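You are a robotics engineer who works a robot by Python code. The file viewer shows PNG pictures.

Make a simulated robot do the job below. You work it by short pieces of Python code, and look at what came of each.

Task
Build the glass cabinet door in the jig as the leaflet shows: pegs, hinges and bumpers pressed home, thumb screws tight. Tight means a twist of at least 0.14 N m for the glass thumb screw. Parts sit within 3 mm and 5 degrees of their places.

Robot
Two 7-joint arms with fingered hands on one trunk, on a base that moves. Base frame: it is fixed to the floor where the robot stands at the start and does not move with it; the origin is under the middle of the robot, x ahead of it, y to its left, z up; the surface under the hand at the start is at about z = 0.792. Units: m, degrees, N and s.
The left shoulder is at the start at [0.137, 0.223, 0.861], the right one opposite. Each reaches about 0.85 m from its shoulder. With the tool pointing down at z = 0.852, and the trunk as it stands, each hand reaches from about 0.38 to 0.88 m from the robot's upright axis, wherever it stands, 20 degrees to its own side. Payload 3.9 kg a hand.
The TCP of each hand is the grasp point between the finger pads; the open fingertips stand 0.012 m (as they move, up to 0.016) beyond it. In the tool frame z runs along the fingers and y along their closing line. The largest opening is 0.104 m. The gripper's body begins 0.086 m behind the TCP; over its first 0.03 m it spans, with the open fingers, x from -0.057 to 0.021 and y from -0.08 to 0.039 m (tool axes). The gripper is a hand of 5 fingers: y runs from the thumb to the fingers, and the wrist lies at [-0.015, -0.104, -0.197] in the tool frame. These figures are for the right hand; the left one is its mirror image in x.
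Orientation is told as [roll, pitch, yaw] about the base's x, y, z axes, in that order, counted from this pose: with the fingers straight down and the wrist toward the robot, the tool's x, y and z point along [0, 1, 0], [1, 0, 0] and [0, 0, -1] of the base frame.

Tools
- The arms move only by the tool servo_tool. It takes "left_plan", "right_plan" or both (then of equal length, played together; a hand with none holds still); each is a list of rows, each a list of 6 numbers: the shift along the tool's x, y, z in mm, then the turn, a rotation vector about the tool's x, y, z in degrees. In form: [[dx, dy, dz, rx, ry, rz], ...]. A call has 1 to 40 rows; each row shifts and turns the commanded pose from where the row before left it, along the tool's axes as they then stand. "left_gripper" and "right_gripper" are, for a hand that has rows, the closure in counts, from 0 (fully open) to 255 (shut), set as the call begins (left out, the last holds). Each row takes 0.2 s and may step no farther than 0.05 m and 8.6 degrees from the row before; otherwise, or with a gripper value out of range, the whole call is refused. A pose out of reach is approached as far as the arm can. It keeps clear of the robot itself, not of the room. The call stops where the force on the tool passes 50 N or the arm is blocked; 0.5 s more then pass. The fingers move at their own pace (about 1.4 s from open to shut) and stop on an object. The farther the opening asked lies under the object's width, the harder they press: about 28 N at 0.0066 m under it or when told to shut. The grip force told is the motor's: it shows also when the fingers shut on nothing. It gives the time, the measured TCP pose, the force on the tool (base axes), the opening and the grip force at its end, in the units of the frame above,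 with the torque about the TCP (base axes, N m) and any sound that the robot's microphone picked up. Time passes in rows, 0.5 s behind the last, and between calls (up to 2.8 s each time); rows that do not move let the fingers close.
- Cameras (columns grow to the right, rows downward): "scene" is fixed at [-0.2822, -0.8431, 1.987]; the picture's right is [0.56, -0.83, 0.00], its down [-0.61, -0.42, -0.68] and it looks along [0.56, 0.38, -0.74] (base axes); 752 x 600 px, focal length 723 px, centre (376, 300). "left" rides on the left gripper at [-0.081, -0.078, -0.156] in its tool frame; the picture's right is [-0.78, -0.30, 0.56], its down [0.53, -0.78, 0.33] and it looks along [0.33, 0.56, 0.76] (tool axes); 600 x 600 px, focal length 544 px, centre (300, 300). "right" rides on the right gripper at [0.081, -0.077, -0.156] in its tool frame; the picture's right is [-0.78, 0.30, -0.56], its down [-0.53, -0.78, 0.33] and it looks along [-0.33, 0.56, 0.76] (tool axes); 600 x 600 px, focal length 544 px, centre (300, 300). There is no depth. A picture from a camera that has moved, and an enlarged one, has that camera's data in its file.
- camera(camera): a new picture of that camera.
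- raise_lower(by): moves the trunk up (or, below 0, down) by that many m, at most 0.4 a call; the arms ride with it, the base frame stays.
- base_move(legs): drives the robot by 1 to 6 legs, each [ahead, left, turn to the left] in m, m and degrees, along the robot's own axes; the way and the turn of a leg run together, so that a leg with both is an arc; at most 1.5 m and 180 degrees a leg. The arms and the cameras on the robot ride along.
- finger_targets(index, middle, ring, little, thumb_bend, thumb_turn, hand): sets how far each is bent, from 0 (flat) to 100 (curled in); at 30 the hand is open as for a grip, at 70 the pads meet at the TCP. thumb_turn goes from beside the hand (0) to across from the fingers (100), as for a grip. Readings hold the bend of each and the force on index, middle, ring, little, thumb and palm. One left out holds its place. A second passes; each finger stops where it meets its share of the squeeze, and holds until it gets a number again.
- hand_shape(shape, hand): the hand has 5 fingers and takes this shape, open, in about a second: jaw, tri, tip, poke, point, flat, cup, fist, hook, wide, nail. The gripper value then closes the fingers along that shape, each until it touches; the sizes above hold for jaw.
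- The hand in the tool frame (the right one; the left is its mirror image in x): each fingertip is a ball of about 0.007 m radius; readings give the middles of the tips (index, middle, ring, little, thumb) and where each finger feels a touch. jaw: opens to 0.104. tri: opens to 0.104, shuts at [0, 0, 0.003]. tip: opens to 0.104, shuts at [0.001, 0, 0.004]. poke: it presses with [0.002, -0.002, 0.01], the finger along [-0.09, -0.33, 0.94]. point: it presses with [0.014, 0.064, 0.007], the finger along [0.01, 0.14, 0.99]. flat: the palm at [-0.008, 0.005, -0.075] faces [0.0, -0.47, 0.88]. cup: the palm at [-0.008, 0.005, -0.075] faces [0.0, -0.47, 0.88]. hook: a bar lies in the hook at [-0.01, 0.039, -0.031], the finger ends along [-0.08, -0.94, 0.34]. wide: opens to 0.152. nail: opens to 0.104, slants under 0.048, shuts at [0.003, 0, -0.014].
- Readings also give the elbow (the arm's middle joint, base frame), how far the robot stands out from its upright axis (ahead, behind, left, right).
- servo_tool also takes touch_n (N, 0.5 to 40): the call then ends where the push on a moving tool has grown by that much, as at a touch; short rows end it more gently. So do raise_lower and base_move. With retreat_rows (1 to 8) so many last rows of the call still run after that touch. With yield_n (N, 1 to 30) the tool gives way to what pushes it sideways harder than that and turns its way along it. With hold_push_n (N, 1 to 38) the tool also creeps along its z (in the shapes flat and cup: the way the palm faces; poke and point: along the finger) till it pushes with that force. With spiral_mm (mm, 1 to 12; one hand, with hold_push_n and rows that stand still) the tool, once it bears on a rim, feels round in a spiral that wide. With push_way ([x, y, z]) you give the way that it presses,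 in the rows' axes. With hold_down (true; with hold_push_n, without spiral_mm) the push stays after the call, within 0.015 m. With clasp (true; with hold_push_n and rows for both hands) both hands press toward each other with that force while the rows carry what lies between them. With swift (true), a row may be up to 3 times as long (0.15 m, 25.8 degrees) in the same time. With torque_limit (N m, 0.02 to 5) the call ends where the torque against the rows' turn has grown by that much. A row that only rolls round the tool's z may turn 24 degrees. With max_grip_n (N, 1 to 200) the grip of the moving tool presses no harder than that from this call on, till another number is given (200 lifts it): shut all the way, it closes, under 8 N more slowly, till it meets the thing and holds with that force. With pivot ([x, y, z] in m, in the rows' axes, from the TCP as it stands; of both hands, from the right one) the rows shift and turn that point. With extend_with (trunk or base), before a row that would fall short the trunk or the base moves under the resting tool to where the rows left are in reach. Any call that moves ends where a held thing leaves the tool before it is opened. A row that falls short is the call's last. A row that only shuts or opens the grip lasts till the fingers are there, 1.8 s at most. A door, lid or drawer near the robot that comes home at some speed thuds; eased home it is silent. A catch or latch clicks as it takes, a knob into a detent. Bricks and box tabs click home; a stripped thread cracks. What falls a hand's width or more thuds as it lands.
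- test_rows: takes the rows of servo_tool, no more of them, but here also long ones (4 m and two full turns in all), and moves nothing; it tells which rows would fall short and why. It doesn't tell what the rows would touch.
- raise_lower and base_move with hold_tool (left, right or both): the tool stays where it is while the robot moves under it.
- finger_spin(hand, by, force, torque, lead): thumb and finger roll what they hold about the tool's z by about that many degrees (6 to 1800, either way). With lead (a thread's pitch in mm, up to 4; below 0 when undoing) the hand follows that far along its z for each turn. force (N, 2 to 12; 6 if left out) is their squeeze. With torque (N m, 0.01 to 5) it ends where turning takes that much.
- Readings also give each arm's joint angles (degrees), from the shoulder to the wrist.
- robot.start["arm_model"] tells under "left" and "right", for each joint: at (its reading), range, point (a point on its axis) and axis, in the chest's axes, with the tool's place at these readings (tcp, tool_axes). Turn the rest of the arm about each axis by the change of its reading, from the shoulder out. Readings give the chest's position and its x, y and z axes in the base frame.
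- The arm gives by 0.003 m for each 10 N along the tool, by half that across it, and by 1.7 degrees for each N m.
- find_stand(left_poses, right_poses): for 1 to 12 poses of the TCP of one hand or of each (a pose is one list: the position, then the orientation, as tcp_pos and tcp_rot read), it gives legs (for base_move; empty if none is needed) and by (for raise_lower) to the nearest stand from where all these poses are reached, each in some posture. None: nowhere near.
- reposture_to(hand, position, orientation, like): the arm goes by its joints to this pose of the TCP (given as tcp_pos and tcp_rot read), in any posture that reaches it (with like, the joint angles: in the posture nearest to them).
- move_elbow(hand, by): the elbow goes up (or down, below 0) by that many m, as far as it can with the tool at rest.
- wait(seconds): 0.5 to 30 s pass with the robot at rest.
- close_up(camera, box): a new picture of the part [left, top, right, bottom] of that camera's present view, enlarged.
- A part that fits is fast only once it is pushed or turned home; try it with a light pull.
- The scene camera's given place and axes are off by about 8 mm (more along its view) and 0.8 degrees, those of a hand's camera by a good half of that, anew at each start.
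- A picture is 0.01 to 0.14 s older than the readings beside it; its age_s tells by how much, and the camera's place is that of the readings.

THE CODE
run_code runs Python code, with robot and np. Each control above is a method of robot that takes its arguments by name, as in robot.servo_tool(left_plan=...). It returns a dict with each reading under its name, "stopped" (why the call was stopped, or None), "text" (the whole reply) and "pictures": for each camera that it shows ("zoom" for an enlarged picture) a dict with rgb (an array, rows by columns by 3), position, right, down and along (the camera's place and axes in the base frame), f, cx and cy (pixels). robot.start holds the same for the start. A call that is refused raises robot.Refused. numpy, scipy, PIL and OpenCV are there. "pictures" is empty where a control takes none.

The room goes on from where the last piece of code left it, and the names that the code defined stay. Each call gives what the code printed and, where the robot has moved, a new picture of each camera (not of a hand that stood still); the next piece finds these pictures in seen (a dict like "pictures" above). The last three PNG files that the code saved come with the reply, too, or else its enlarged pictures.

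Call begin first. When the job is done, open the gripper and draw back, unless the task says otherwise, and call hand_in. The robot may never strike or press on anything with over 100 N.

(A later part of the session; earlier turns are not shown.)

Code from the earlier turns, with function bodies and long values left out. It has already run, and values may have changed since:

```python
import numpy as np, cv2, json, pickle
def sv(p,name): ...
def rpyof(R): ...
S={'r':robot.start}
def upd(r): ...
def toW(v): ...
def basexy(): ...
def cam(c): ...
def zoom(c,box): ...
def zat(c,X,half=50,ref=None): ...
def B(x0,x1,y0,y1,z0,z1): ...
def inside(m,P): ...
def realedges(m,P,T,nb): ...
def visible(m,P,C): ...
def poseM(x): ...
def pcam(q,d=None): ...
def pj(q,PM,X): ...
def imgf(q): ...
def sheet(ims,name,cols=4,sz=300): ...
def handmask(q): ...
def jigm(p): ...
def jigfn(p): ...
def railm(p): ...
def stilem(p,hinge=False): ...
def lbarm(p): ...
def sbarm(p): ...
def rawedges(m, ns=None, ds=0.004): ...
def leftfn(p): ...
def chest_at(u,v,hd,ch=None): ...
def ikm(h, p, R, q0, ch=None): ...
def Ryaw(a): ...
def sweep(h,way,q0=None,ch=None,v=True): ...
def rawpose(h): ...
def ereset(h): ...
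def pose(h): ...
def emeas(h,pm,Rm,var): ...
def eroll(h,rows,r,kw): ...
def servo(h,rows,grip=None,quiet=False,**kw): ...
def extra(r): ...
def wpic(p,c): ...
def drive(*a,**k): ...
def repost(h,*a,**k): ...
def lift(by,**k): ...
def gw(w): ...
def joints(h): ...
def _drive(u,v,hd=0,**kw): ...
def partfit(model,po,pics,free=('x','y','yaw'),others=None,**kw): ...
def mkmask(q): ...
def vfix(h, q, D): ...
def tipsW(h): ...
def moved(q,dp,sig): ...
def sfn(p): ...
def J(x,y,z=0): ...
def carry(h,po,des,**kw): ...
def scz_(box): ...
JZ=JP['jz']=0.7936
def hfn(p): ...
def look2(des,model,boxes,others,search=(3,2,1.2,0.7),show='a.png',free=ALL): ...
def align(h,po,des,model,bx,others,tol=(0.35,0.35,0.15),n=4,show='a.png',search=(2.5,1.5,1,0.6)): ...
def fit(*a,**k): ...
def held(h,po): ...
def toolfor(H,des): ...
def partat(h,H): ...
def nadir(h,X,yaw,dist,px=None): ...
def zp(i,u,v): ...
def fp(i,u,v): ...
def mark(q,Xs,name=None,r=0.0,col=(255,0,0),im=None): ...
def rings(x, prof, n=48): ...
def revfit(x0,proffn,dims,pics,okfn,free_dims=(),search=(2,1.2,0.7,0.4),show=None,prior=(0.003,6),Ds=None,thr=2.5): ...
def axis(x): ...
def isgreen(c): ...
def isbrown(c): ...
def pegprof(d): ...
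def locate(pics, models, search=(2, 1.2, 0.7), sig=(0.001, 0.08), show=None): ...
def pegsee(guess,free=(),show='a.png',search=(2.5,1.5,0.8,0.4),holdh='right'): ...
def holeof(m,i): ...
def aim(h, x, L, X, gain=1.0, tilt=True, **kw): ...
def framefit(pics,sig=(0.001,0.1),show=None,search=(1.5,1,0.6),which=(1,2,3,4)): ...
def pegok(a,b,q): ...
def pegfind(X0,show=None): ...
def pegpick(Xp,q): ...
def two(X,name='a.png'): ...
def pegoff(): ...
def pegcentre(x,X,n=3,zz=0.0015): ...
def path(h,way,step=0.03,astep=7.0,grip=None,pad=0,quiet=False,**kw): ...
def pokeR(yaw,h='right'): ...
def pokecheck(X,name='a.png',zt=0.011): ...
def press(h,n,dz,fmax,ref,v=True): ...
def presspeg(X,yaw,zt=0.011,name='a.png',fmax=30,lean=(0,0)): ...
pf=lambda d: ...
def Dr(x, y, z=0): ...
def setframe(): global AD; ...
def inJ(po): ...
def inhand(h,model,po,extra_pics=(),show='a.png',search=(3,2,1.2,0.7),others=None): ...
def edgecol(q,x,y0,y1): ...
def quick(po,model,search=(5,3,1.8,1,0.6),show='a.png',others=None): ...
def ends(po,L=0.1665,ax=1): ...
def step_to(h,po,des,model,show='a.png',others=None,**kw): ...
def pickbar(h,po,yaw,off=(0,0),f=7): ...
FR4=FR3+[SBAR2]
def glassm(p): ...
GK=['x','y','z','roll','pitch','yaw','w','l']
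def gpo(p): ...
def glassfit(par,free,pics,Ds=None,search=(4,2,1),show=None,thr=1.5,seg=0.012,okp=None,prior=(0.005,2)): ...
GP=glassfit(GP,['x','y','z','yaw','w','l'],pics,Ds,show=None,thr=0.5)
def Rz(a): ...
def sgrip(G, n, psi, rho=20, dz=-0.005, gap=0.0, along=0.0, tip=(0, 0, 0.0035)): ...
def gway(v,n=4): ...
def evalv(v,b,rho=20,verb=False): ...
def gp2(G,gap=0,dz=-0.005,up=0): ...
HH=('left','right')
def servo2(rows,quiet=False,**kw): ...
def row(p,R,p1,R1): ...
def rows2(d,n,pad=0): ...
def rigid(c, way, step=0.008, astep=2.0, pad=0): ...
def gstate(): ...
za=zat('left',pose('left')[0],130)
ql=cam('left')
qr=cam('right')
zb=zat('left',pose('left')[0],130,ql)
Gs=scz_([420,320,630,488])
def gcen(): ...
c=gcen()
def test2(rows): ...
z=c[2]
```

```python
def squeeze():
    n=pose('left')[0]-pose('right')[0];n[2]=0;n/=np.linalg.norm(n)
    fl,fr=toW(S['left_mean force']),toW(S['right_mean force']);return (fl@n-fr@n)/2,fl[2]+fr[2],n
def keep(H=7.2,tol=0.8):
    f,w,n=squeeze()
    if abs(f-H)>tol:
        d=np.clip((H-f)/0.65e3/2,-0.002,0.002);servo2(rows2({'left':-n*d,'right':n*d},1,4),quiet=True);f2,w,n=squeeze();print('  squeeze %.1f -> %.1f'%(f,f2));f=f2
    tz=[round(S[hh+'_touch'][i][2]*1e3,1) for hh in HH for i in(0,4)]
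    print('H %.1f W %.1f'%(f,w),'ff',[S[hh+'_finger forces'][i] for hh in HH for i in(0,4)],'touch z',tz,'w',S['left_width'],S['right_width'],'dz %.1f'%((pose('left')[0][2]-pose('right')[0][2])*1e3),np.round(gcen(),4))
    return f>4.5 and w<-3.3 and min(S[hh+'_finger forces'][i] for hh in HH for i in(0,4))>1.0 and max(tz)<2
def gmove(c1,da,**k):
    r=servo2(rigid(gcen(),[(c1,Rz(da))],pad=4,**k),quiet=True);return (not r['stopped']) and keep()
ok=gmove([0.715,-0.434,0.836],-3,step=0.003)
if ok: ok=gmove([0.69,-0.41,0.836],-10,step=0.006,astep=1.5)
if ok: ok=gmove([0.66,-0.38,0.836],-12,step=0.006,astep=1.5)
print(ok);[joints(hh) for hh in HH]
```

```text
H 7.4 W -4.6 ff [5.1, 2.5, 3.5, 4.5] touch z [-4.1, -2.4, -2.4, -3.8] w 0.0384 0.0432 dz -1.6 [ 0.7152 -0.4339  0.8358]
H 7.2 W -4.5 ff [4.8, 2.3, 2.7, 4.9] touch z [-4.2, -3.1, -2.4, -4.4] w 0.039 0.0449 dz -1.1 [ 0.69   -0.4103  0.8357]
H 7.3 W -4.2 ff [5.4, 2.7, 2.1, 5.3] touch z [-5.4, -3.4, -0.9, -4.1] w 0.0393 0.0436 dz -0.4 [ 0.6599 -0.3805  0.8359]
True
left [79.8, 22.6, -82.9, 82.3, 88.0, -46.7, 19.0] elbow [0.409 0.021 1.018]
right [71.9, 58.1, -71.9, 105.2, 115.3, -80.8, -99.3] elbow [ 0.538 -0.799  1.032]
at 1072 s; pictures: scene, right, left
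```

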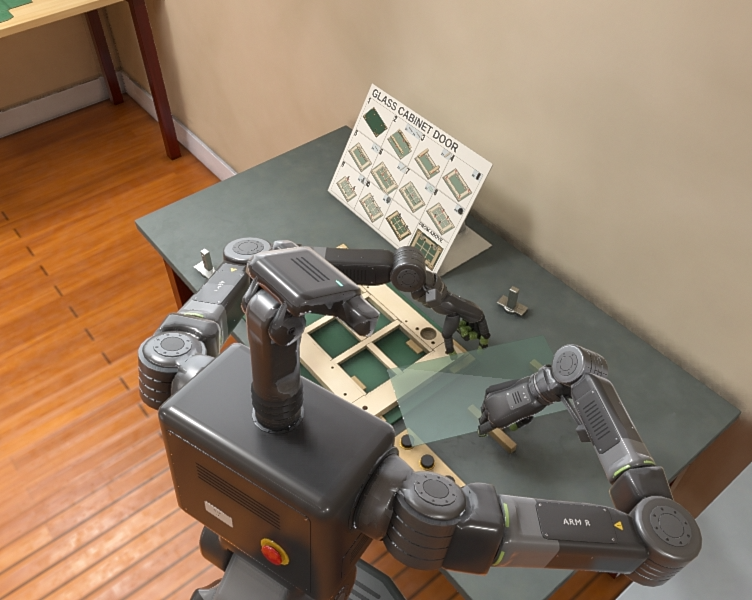

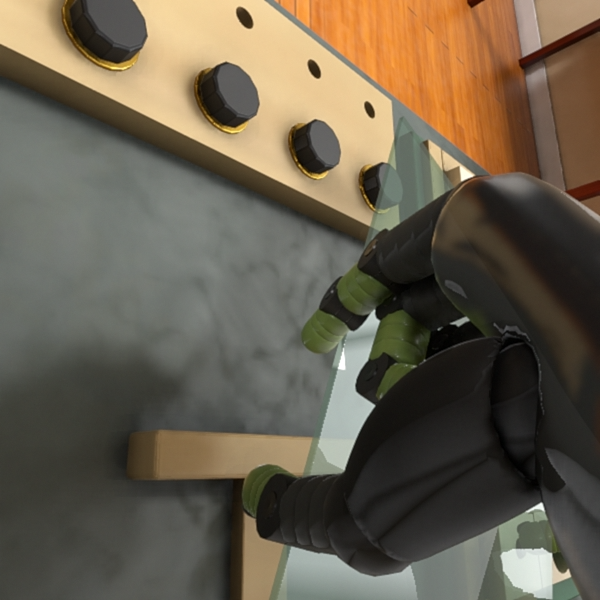

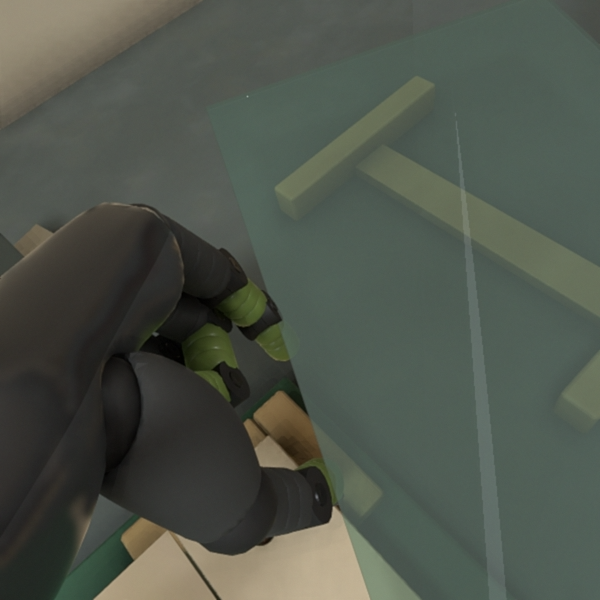

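```python
def yawhands(al,ar):
    o={}
    for hh,a in(('left',al),('right',ar)):
        p,R=pose(hh);o[hh]=[row(p,R,p,Rz(a/2)@R)]*2+[[0]*6]*4
    servo2(o,quiet=True);return keep()
ok=yawhands(1.0,-1.0)
for c1,da in(([0.635,-0.32,0.836],-9),([0.61,-0.26,0.836],-9),([0.59,-0.195,0.836],-8),([0.57,-0.13,0.836],-6.5)):
    if ok: ok=gmove(c1,da,step=0.007,astep=1.5)
print(ok);[joints(hh) for hh in HH];print(rpyof(pose('left')[1]),rpyof(pose('right')[1]))
```

```text
H 6.9 W -3.9 ff [3.6, 3.6, 3.6, 3.8] touch z [-5.0, -2.7, -2.1, -3.9] w 0.0392 0.0444 dz -0.6 [ 0.6599 -0.3806  0.8362]
H 7.1 W -5.0 ff [3.3, 3.9, 3.3, 4.0] touch z [-3.8, -3.4, -1.8, -4.7] w 0.0394 0.0421 dz -1.1 [ 0.6348 -0.32    0.8359]
  squeeze 5.7 -> 7.7
H 7.7 W -5.0 ff [4.5, 4.1, 4.3, 4.1] touch z [-5.1, -3.5, -1.6, -4.6] w 0.0394 0.0453 dz -0.9 [ 0.61   -0.2598  0.8364]
H 7.5 W -4.9 ff [4.5, 3.7, 3.5, 4.4] touch z [-4.9, -3.2, -0.9, -3.2] w 0.0394 0.0442 dz -1.1 [ 0.5898 -0.1947  0.8363]
H 7.6 W -3.5 ff [4.3, 4.0, 3.1, 4.9] touch z [-5.2, -3.3, -0.8, -3.9] w 0.0394 0.0435 dz -0.9 [ 0.5696 -0.1297  0.8362]
True
left [77.9, 32.1, -71.4, 56.9, 115.9, -83.1, -47.2] elbow [0.367 0.065 1.022]
right [76.1, 16.2, -83.4, 111.3, 67.4, -58.2, -13.9] elbow [ 0.602 -0.574  0.999]
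[-24.73696288  -0.03422884 -57.23831903] [-13.73900805  -0.39077324 120.96338873]
at 1087 s; pictures: scene, right, left
```

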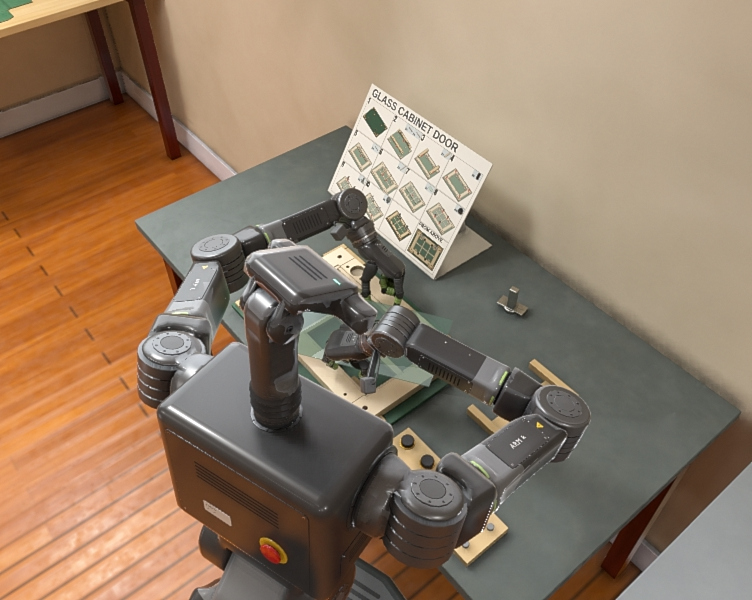

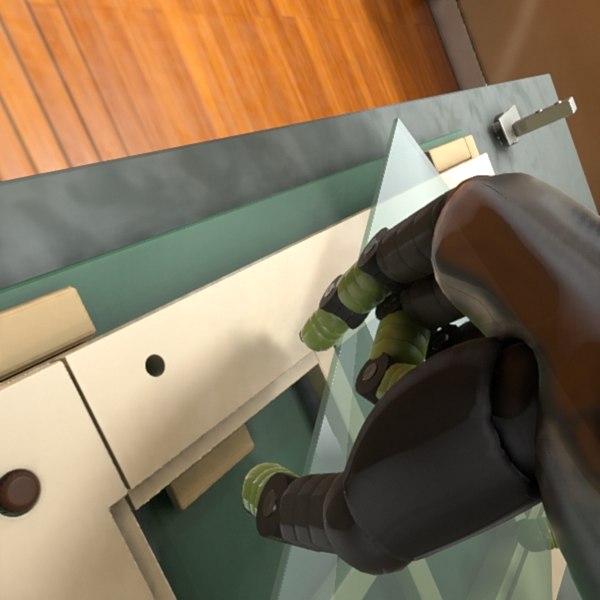

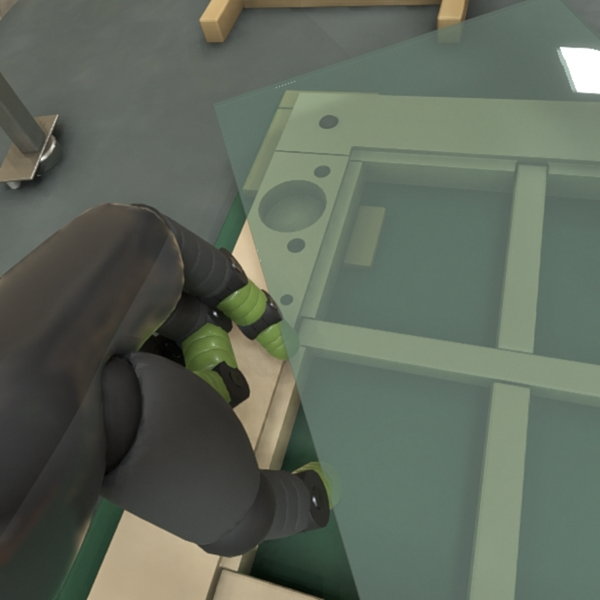

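```python
b=basexy();c=gcen();rel_=Rz(-b[2])[:2,:2]@(c[:2]-b[:2]);print(rel_)
hd1=b[2]-32.4;T1=Dr(0.050,0)[:2]
for s in(0.5,1.0):
    b_=basexy();c_=gcen();rel_=Rz(-b_[2])[:2,:2]@(c_[:2]-b_[:2])
    hd=b[2]+(hd1-b[2])*s;tc=c[:2]+(T1-c[:2])*s;tb=tc-Rz(hd)[:2,:2]@rel_;print('target',tb,hd)
    assert tb[0]<0.2
    r=drive(tb[0],tb[1],hd);upd(robot.wait(seconds=0.6));ok=keep()
    if not ok or r['stopped']:break
print(rpyof(pose('left')[1]),rpyof(pose('right')[1]))
```

```text
[0.44507527 0.13866307]
target [ 0.15712798 -0.24926611] 1.3000000000000007
base [ 0.1548 -0.2497  1.1   ] None 
  squeeze 6.1 -> 7.1
H 7.1 W -2.5 ff [4.5, 3.4, 4.9, 2.6] touch z [-4.5, -3.7, 0.8, -1.6] w 0.0401 0.04 dz -1.4 [ 0.5982 -0.0993  0.8362]
[-24.7         -0.1        -73.45050638] [-13.5  -0.1 105. ]
at 1090 s; pictures: scene, right, left
```

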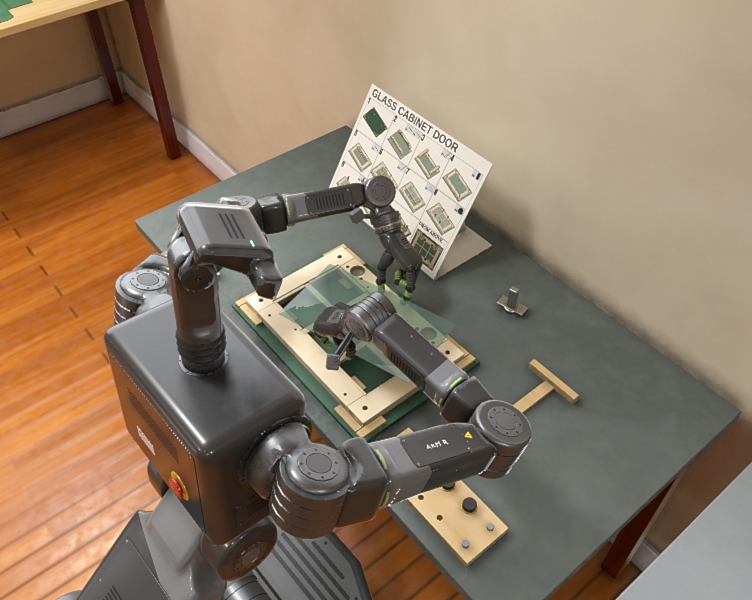

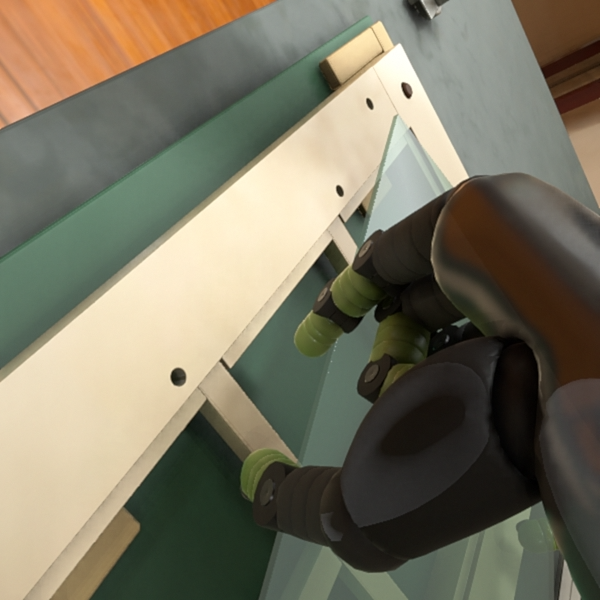

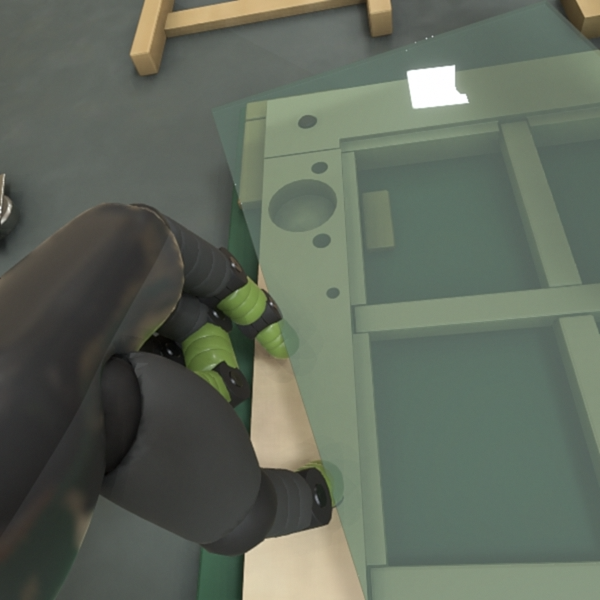

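```python
upd(robot.wait(seconds=1.0));gstate();ok=keep()
c=gcen();T=Dr(0.050,0)
t=test2(rigid(c,[([T[0],T[1],0.836],Rz(-16.0)),([T[0],T[1],0.806],Rz(-16.0))],step=0.01,astep=3))
ql=cam('left');qr=cam('right');Gs=scz_([260,230,490,414])
Ds=locate([ql,qr,Gs],FR4)
GH=glassfit(dict(GP,x=c[0],y=c[1],z=0.839,yaw=-163.9),GK[:6],[ql,qr,Gs],Ds,thr=0.8,search=(6,3,1.5,1),show='a.png')
```

```text
left F [ 6.96  1.19 -1.87] [ 7.3  1.7 -2.3] ff [4.4, 0.0, 0.0, 0.0, 3.3, 0.0] tips [[1.1, 29.0, 4.4], [3.4, -28.1, 3.1]] touch [[-5.1, 33.5, -5.7], None, None, None, [-3.4, -30.9, -3.5]]
right F [-7.14 -1.09  0.1 ] [-7.1 -1.   0.3] ff [5.0, 0.0, 0.1, 0.0, 2.7, 0.0] tips [[2.8, 26.4, 4.2], [3.3, -25.1, 2.3]] touch [[-3.0, 27.9, -0.2], None, None, None, [-4.7, -27.5, -2.4]]
TCP distance 0.1866
H 7.1 W -1.8 ff [4.4, 3.3, 5.0, 2.7] touch z [-5.7, -3.5, -0.2, -2.4] w 0.0401 0.04 dz -1.4 [ 0.5982 -0.0993  0.8362]
9 left hand would fall short: row 9 (row 9: the arm is stretched; short by 0.011 m and 0.0 degrees; the last pose is in reach with the trunk moved by -0.1 m; with extend_with the robot looks for a place from which the rows are in reach)
left fingertips at the last pose, as now bent (base frame): [[0.662, -0.301, 0.802], [0.699, -0.276, 0.847], [0.717, -0.279, 0.847], [0.73, -0.281, 0.848], [0.68, -0.246, 0.802]]
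right fingertips at the last pose, as now bent (base frame): [[0.507, -0.19, 0.804], [0.496, -0.218, 0.857], [0.508, -0.225, 0.869], [0.516, -0.229, 0.878], [0.49, -0.239, 0.805]]
glass n [12, 7, 41] rms 0.55 {'x': 0.5994, 'y': -0.0967, 'z': 0.8392, 'roll': 1.81, 'pitch': 0.29, 'yaw': -164.73}
at 1091 s; pictures: scene, a.png
```

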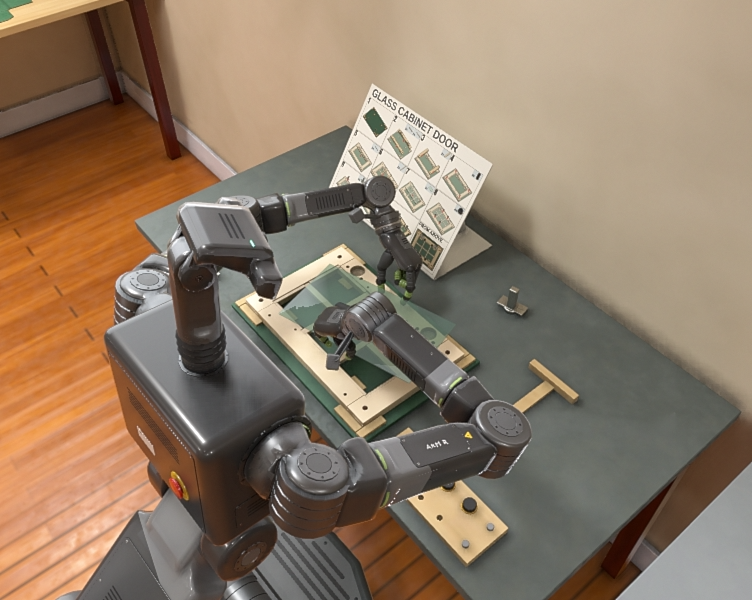

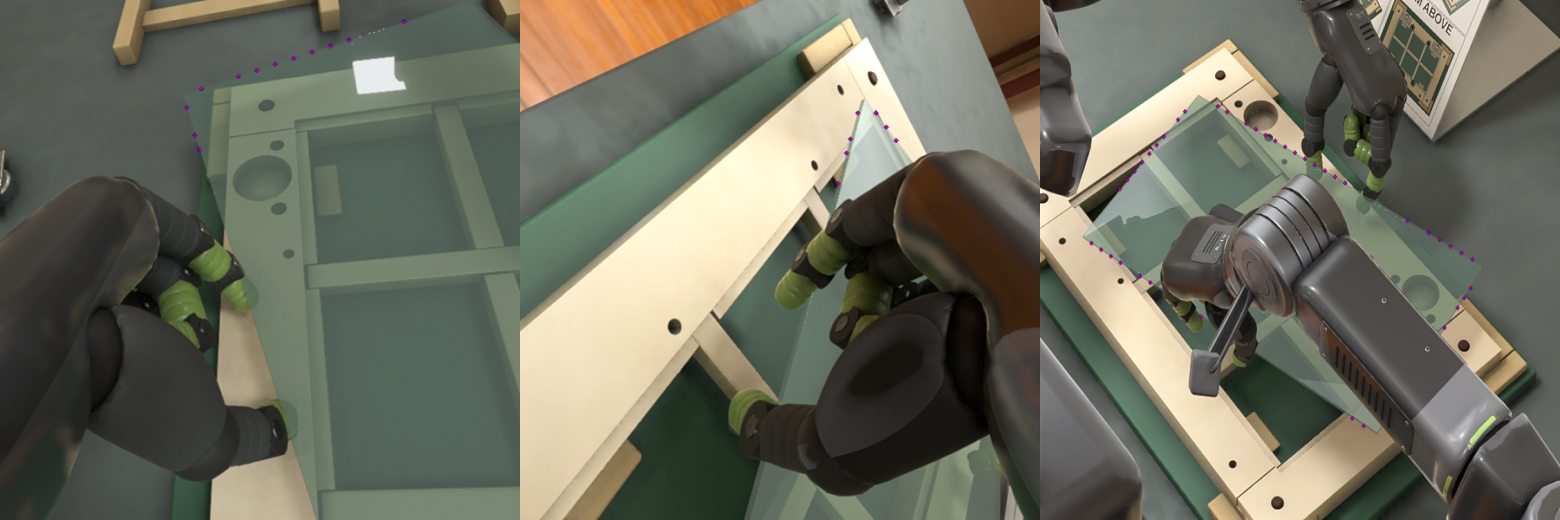

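```python
def keep(H=7.0,tol=1.0):
    f,w,n=squeeze()
    if abs(f-H)>tol:
        d=np.clip((H-f)/0.65e3/2,-0.002,0.002);servo2(rows2({'left':-n*d,'right':n*d},2,4),quiet=True);f2,w,n=squeeze();print('  squeeze %.1f -> %.1f'%(f,f2));f=f2
    tz=[round(S[hh+'_touch'][i][2]*1e3,1) for hh in HH for i in(0,4)]
    print('H %.1f W %.1f'%(f,w),'ff',[S[hh+'_finger forces'][i] for hh in HH for i in(0,4)],'touch z',tz,'w',S['left_width'],S['right_width'],'dz %.1f'%((pose('left')[0][2]-pose('right')[0][2])*1e3),np.round(gcen(),4))
    return f>4.5 and min(S[hh+'_finger forces'][i] for hh in HH for i in(0,4))>1.0 and max(tz)<2.5
b_=basexy();cg=np.array([GH['x'],GH['y']]);rel_=Rz(-b_[2])[:2,:2]@(cg-b_[:2])
hd=b_[2]+(AD-180-GH['yaw']);tb=T[:2]-Rz(hd)[:2,:2]@rel_;print(tb,hd)
HG={hh:held(hh,gpo(GH)) for hh in HH}
r=drive(tb[0],tb[1],hd,touch_n=30);upd(robot.wait(seconds=0.6));ok=keep()
def glook(g,show='a.png',free=GK[:6],search=(4,2,1),sbox=[260,230,490,414],thr=0.8):
    ql=cam('left');qr=cam('right');pics=[ql,qr,scz_(sbox)]
    Ds=locate(pics,FR4)
    g=glassfit(g,free,pics,Ds,thr=thr,search=search,show=show);print(inJ(gpo(g)));return g
def gguess(hh='left'):
    g=dict(GP);g.update(zip(GK[:6],partat(hh,HG[hh])));return g
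GH=glook(gguess(),search=(6,3,1.5,1))
```

```text
[ 0.15889097 -0.0982423 ] -14.61664494668886
base [  0.1567  -0.0969 -14.3   ] None 
H 7.3 W -2.2 ff [4.5, 3.3, 5.1, 2.6] touch z [-5.1, -4.1, -0.6, -2.2] w 0.0401 0.04 dz -0.4 [ 0.6254 -0.074   0.8368]
glass n [9, 8, 42] rms 0.63 {'x': 0.6262, 'y': -0.0724, 'z': 0.8398, 'roll': 1.75, 'pitch': 0.12, 'yaw': 179.75}
[  47.91   -0.98   46.2     1.75    0.12 -179.81]
at 1096 s; pictures: scene, right, left, a.png
```

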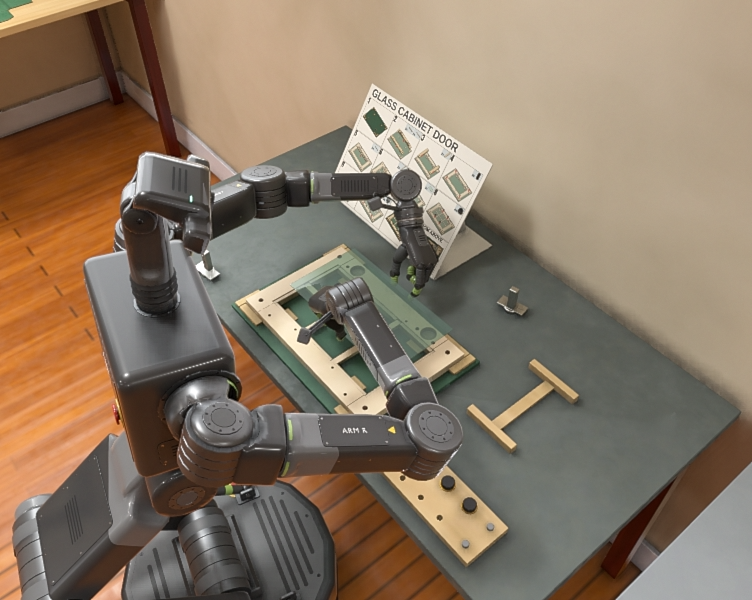

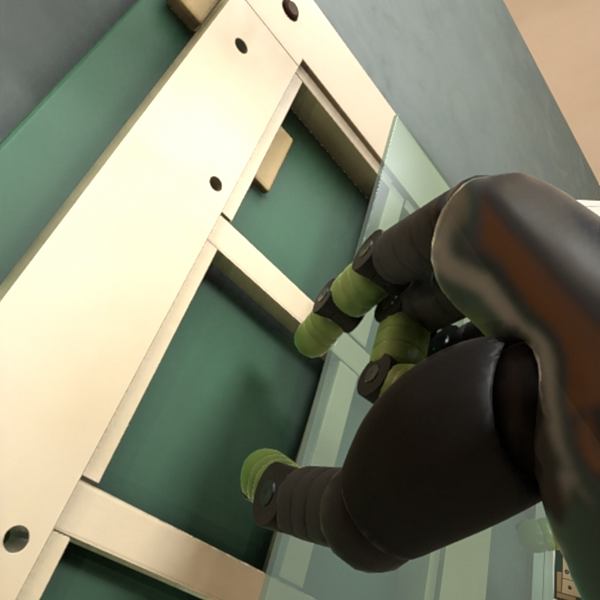

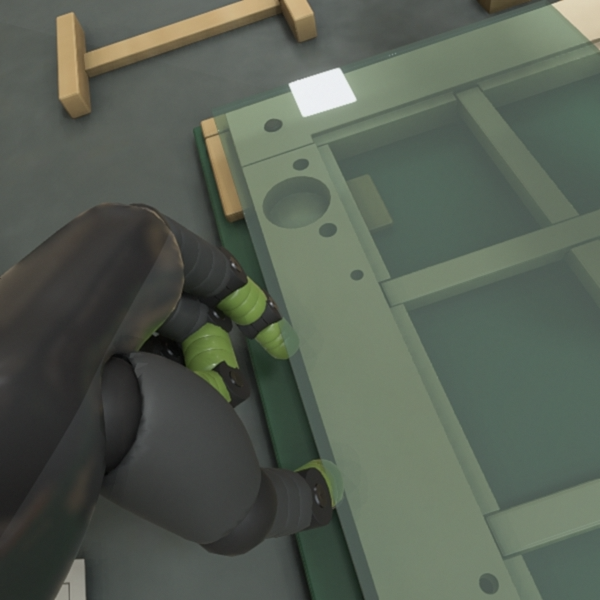

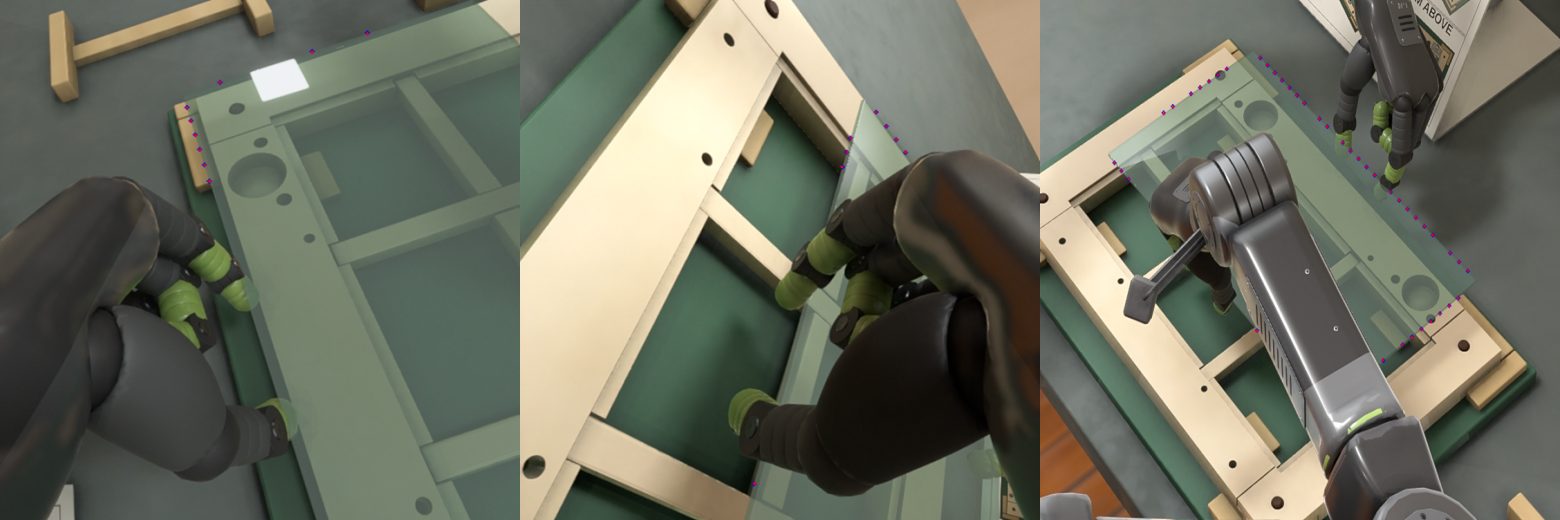

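```python
def gto(g,des,step=0.003,astep=0.5,**kw):
    t0,Ra=poseM(gpo(g));t1,Rb=poseM(des)
    r=servo2(rigid(t0,[(t1,Rb@Ra.T)],step=step,astep=astep,pad=4),quiet=True,**kw);ok=keep()
    g2=dict(g);g2.update(zip(GK[:6],des));return g2,ok and not r['stopped']
g,ok=gto(GH,list(Dr(0.052,0,0.034))+[0,0,AD+180])
GH=glook(g)
for hh in HH: print([inJ(list(t)+[0,0,0])[:3].tolist() for t in tipsW(hh)[[0,4]]])
```

```text
H 7.0 W -2.5 ff [3.8, 3.3, 4.6, 2.6] touch z [-4.9, -4.1, 0.5, -2.1] w 0.0401 0.04 dz -1.4 [ 0.6296 -0.0731  0.8243]
glass n [15, 5, 42] rms 0.67 {'x': 0.6305, 'y': -0.0713, 'z': 0.8271, 'roll': 0.1, 'pitch': 0.02, 'yaw': 179.34}
[ 52.24   0.13  33.52   0.1    0.02 179.79]
[[144.62, -33.33, 24.77], [146.11, 23.79, 26.5]]
[[-43.76, 27.73, 27.54], [-44.88, -25.81, 27.88]]
at 1097 s; pictures: scene, right, left, a.png
```

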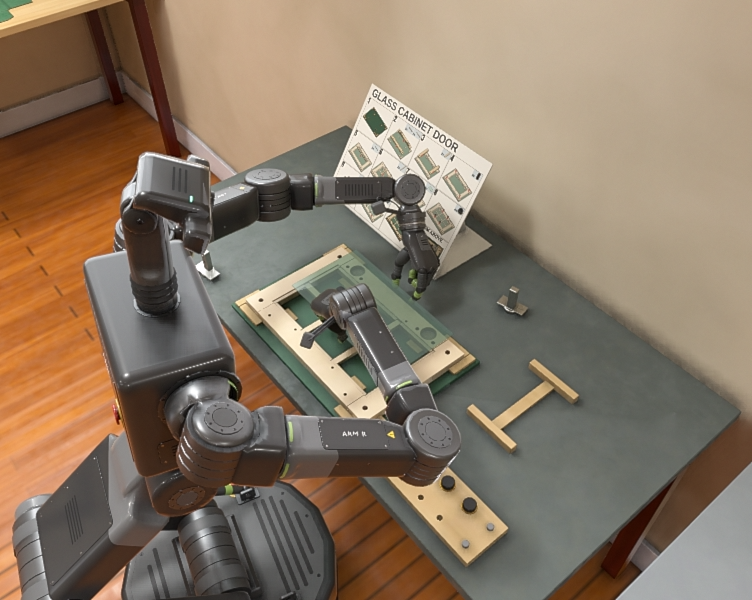

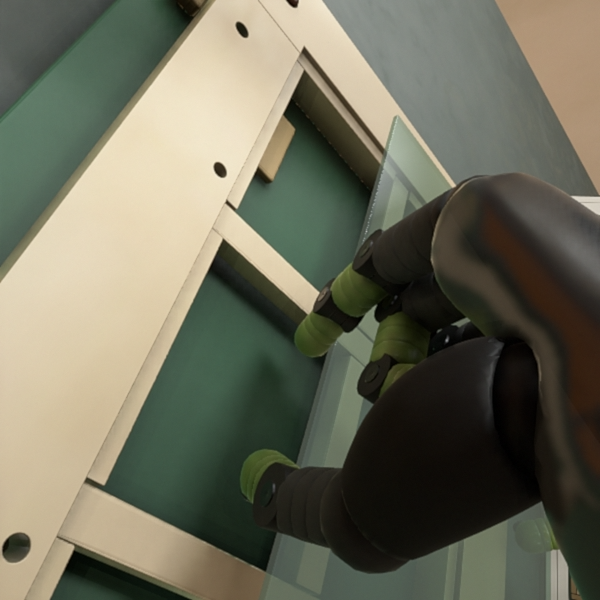

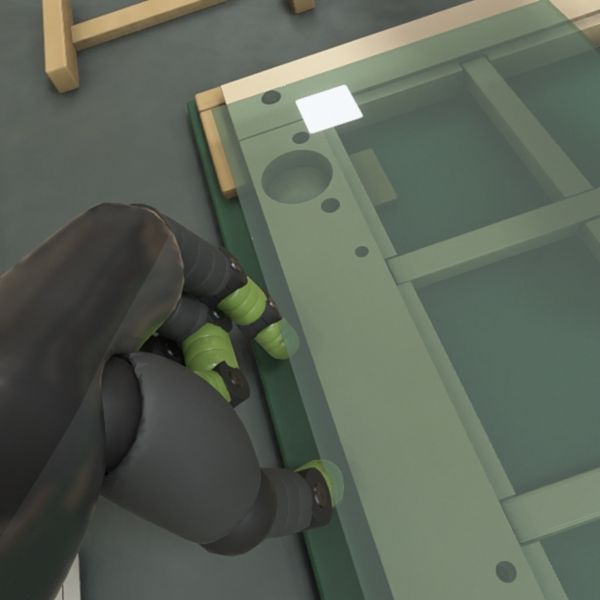

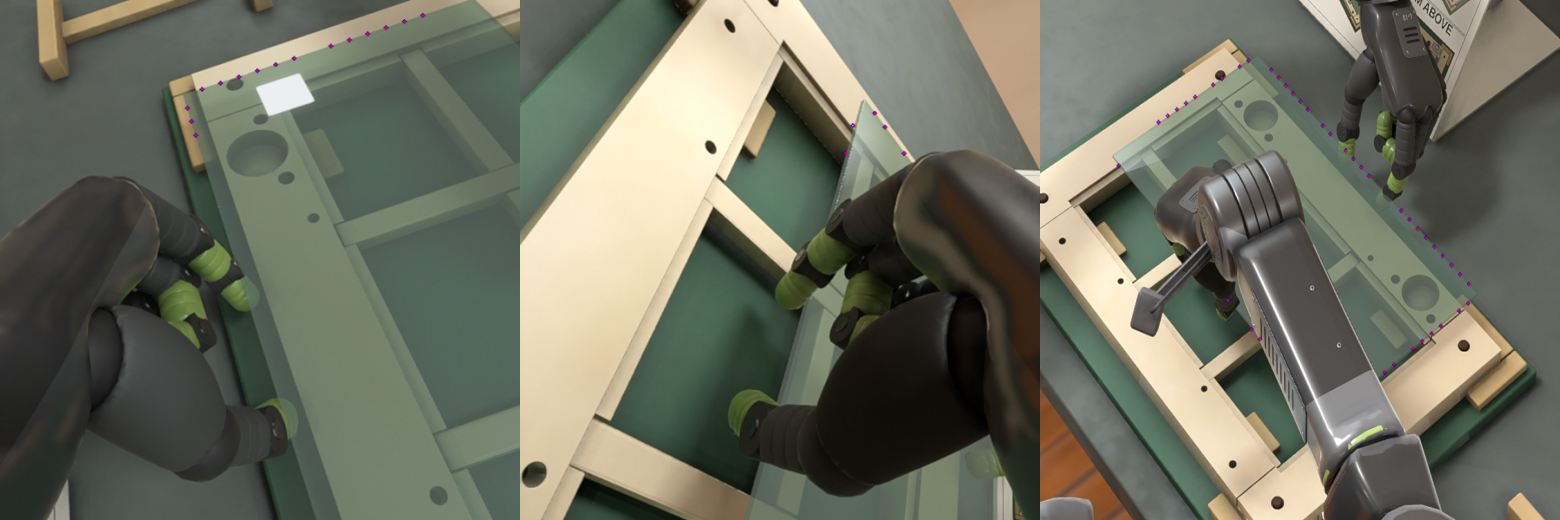

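```python
g,ok=gto(GH,list(Dr(0.0525,0,0.0215))+[0,0,AD+180],step=0.002)
def glook2(g,boxes,show='a.png',free=GK[:6],search=(3,1.5,0.8),thr=0.8,okp=None):
    pics=[cam('left'),cam('right')]+[scz_(b) if c=='scene' else zoom(c,b) for c,b in boxes]
    Ds=locate(pics,FR4)
    g=glassfit(g,free,pics,Ds,thr=thr,search=search,show=show,seg=0.007,okp=okp);print(inJ(gpo(g)));return g
bx=[('left',[190,0,390,200]),('left',[390,0,590,200]),('right',[340,80,460,200]),('scene',[280,235,480,395])]
GH=glook2(g,bx)
```

```text
H 6.4 W -2.4 ff [3.6, 3.0, 4.0, 2.7] touch z [-4.0, -4.3, 0.2, -0.4] w 0.0401 0.0403 dz -1.4 [ 0.6299 -0.0729  0.8124]
glass n [24, 8, 19, 12, 14, 53] rms 0.69 {'x': 0.6313, 'y': -0.0713, 'z': 0.8152, 'roll': -0.28, 'pitch': 0.67, 'yaw': 179.31}
[ 52.98   0.14  21.56  -0.28   0.67 179.76]
at 1100 s; pictures: scene, right, left, a.png
```

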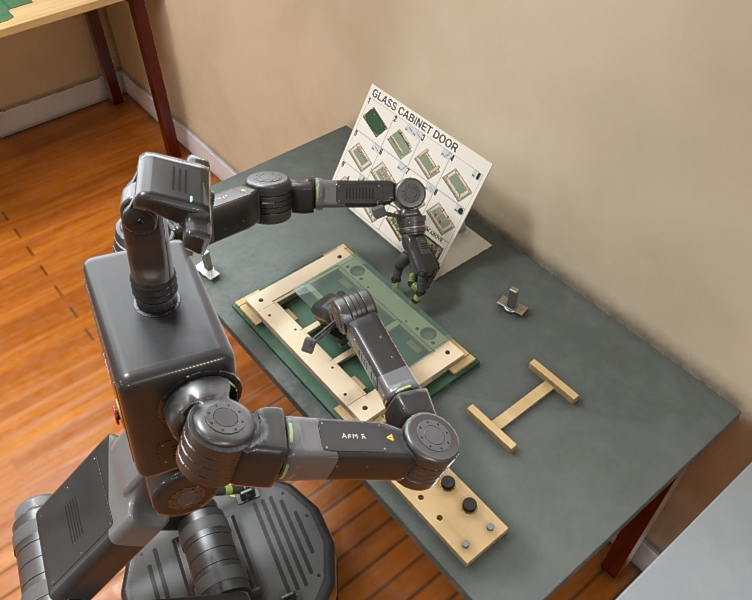

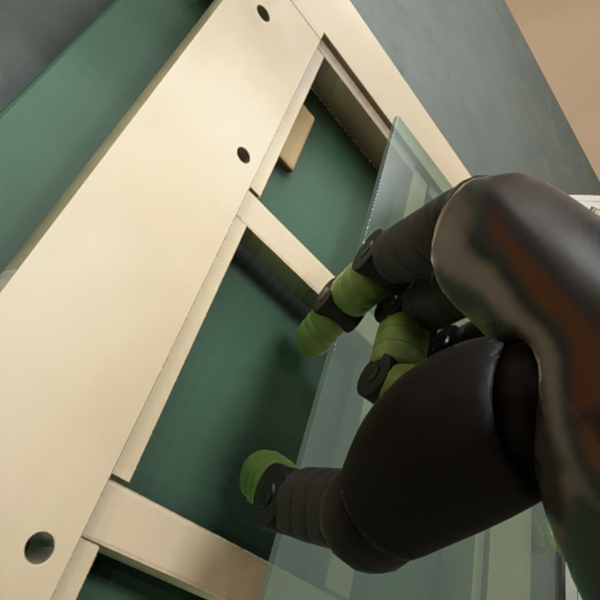

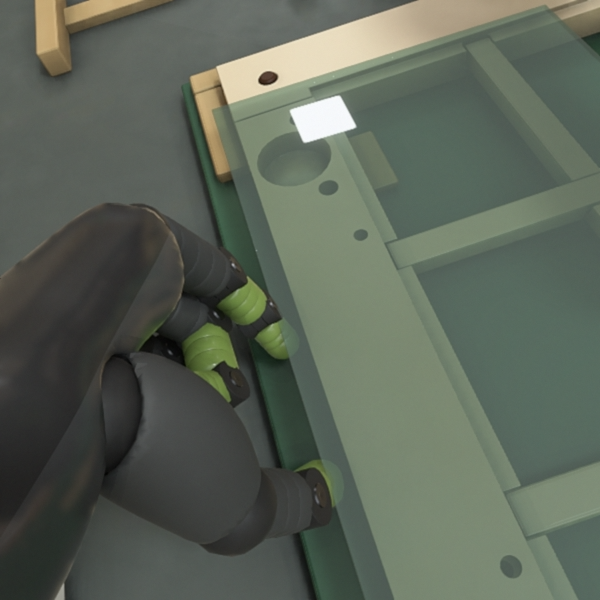

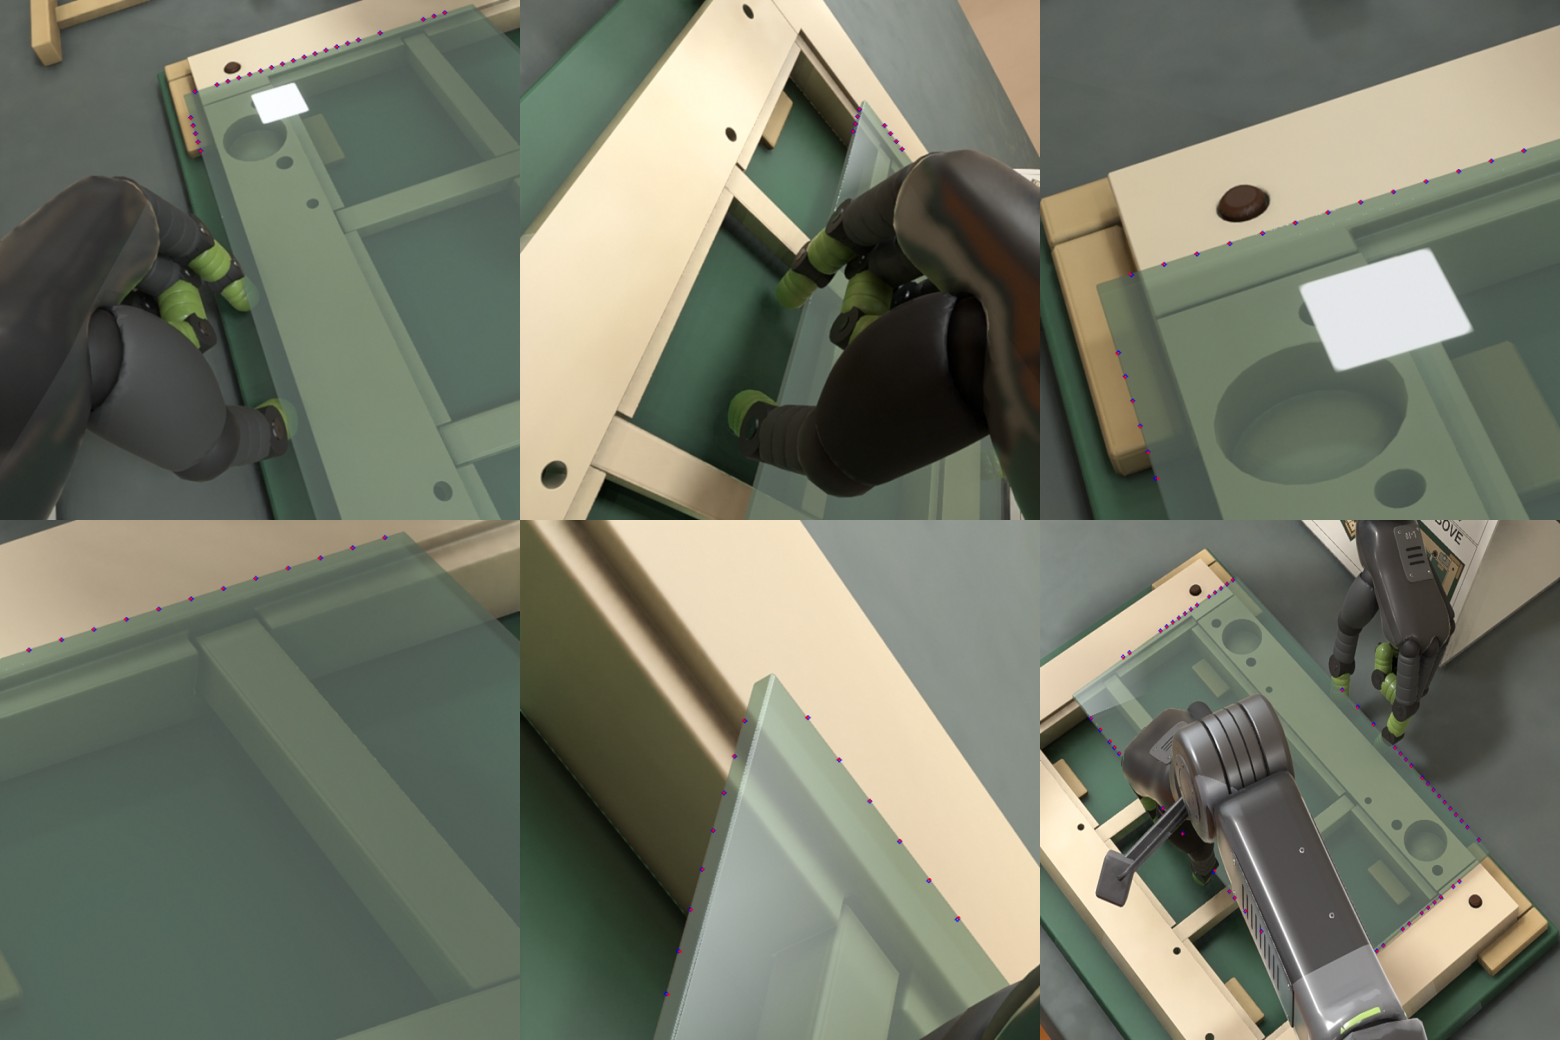

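```python
g,ok=gto(GH,list(Dr(0.0527,0,0.021))+[0,0.9,AD+180],step=0.001,astep=0.3)
GH=glook2(g,bx)
e=inJ(gpo(GH));ynear=e[1]-91.4*np.radians((e[5]-180+180)%360-180);print('y at the near edge',ynear)
if abs(ynear)<0.4:
    des=gpo(GH);des[2]=JZ+0.0182;des[3]=0;des[4]=1.45
    g,ok=gto(GH,des,step=0.0007,astep=0.3);GH=glook2(g,bx)
```

```text
H 6.4 W -2.1 ff [3.5, 3.0, 4.0, 2.7] touch z [-4.5, -4.5, 0.2, -1.3] w 0.0401 0.0403 dz -0.3 [ 0.6297 -0.073   0.8119]
glass n [24, 8, 18, 12, 13, 46] rms 0.59 {'x': 0.6316, 'y': -0.0716, 'z': 0.8141, 'roll': 0.13, 'pitch': 0.96, 'yaw': 179.54}
[ 53.29  -0.19  20.52   0.13   0.96 179.99]
y at the near edge -0.17404769063678632
H 6.6 W -2.4 ff [3.6, 3.5, 4.4, 2.7] touch z [-5.1, -2.8, 0.9, -2.3] w 0.0402 0.0405 dz 1.3 [ 0.6298 -0.0729  0.8097]
glass n [25, 11, 22, 10, 14, 56] rms 0.71 {'x': 0.6308, 'y': -0.0717, 'z': 0.8125, 'roll': 0.83, 'pitch': 1.33, 'yaw': 179.71}
[  52.5    -0.22   18.93    0.83    1.33 -179.85]
at 1103 s; pictures: scene, right, a.png
```

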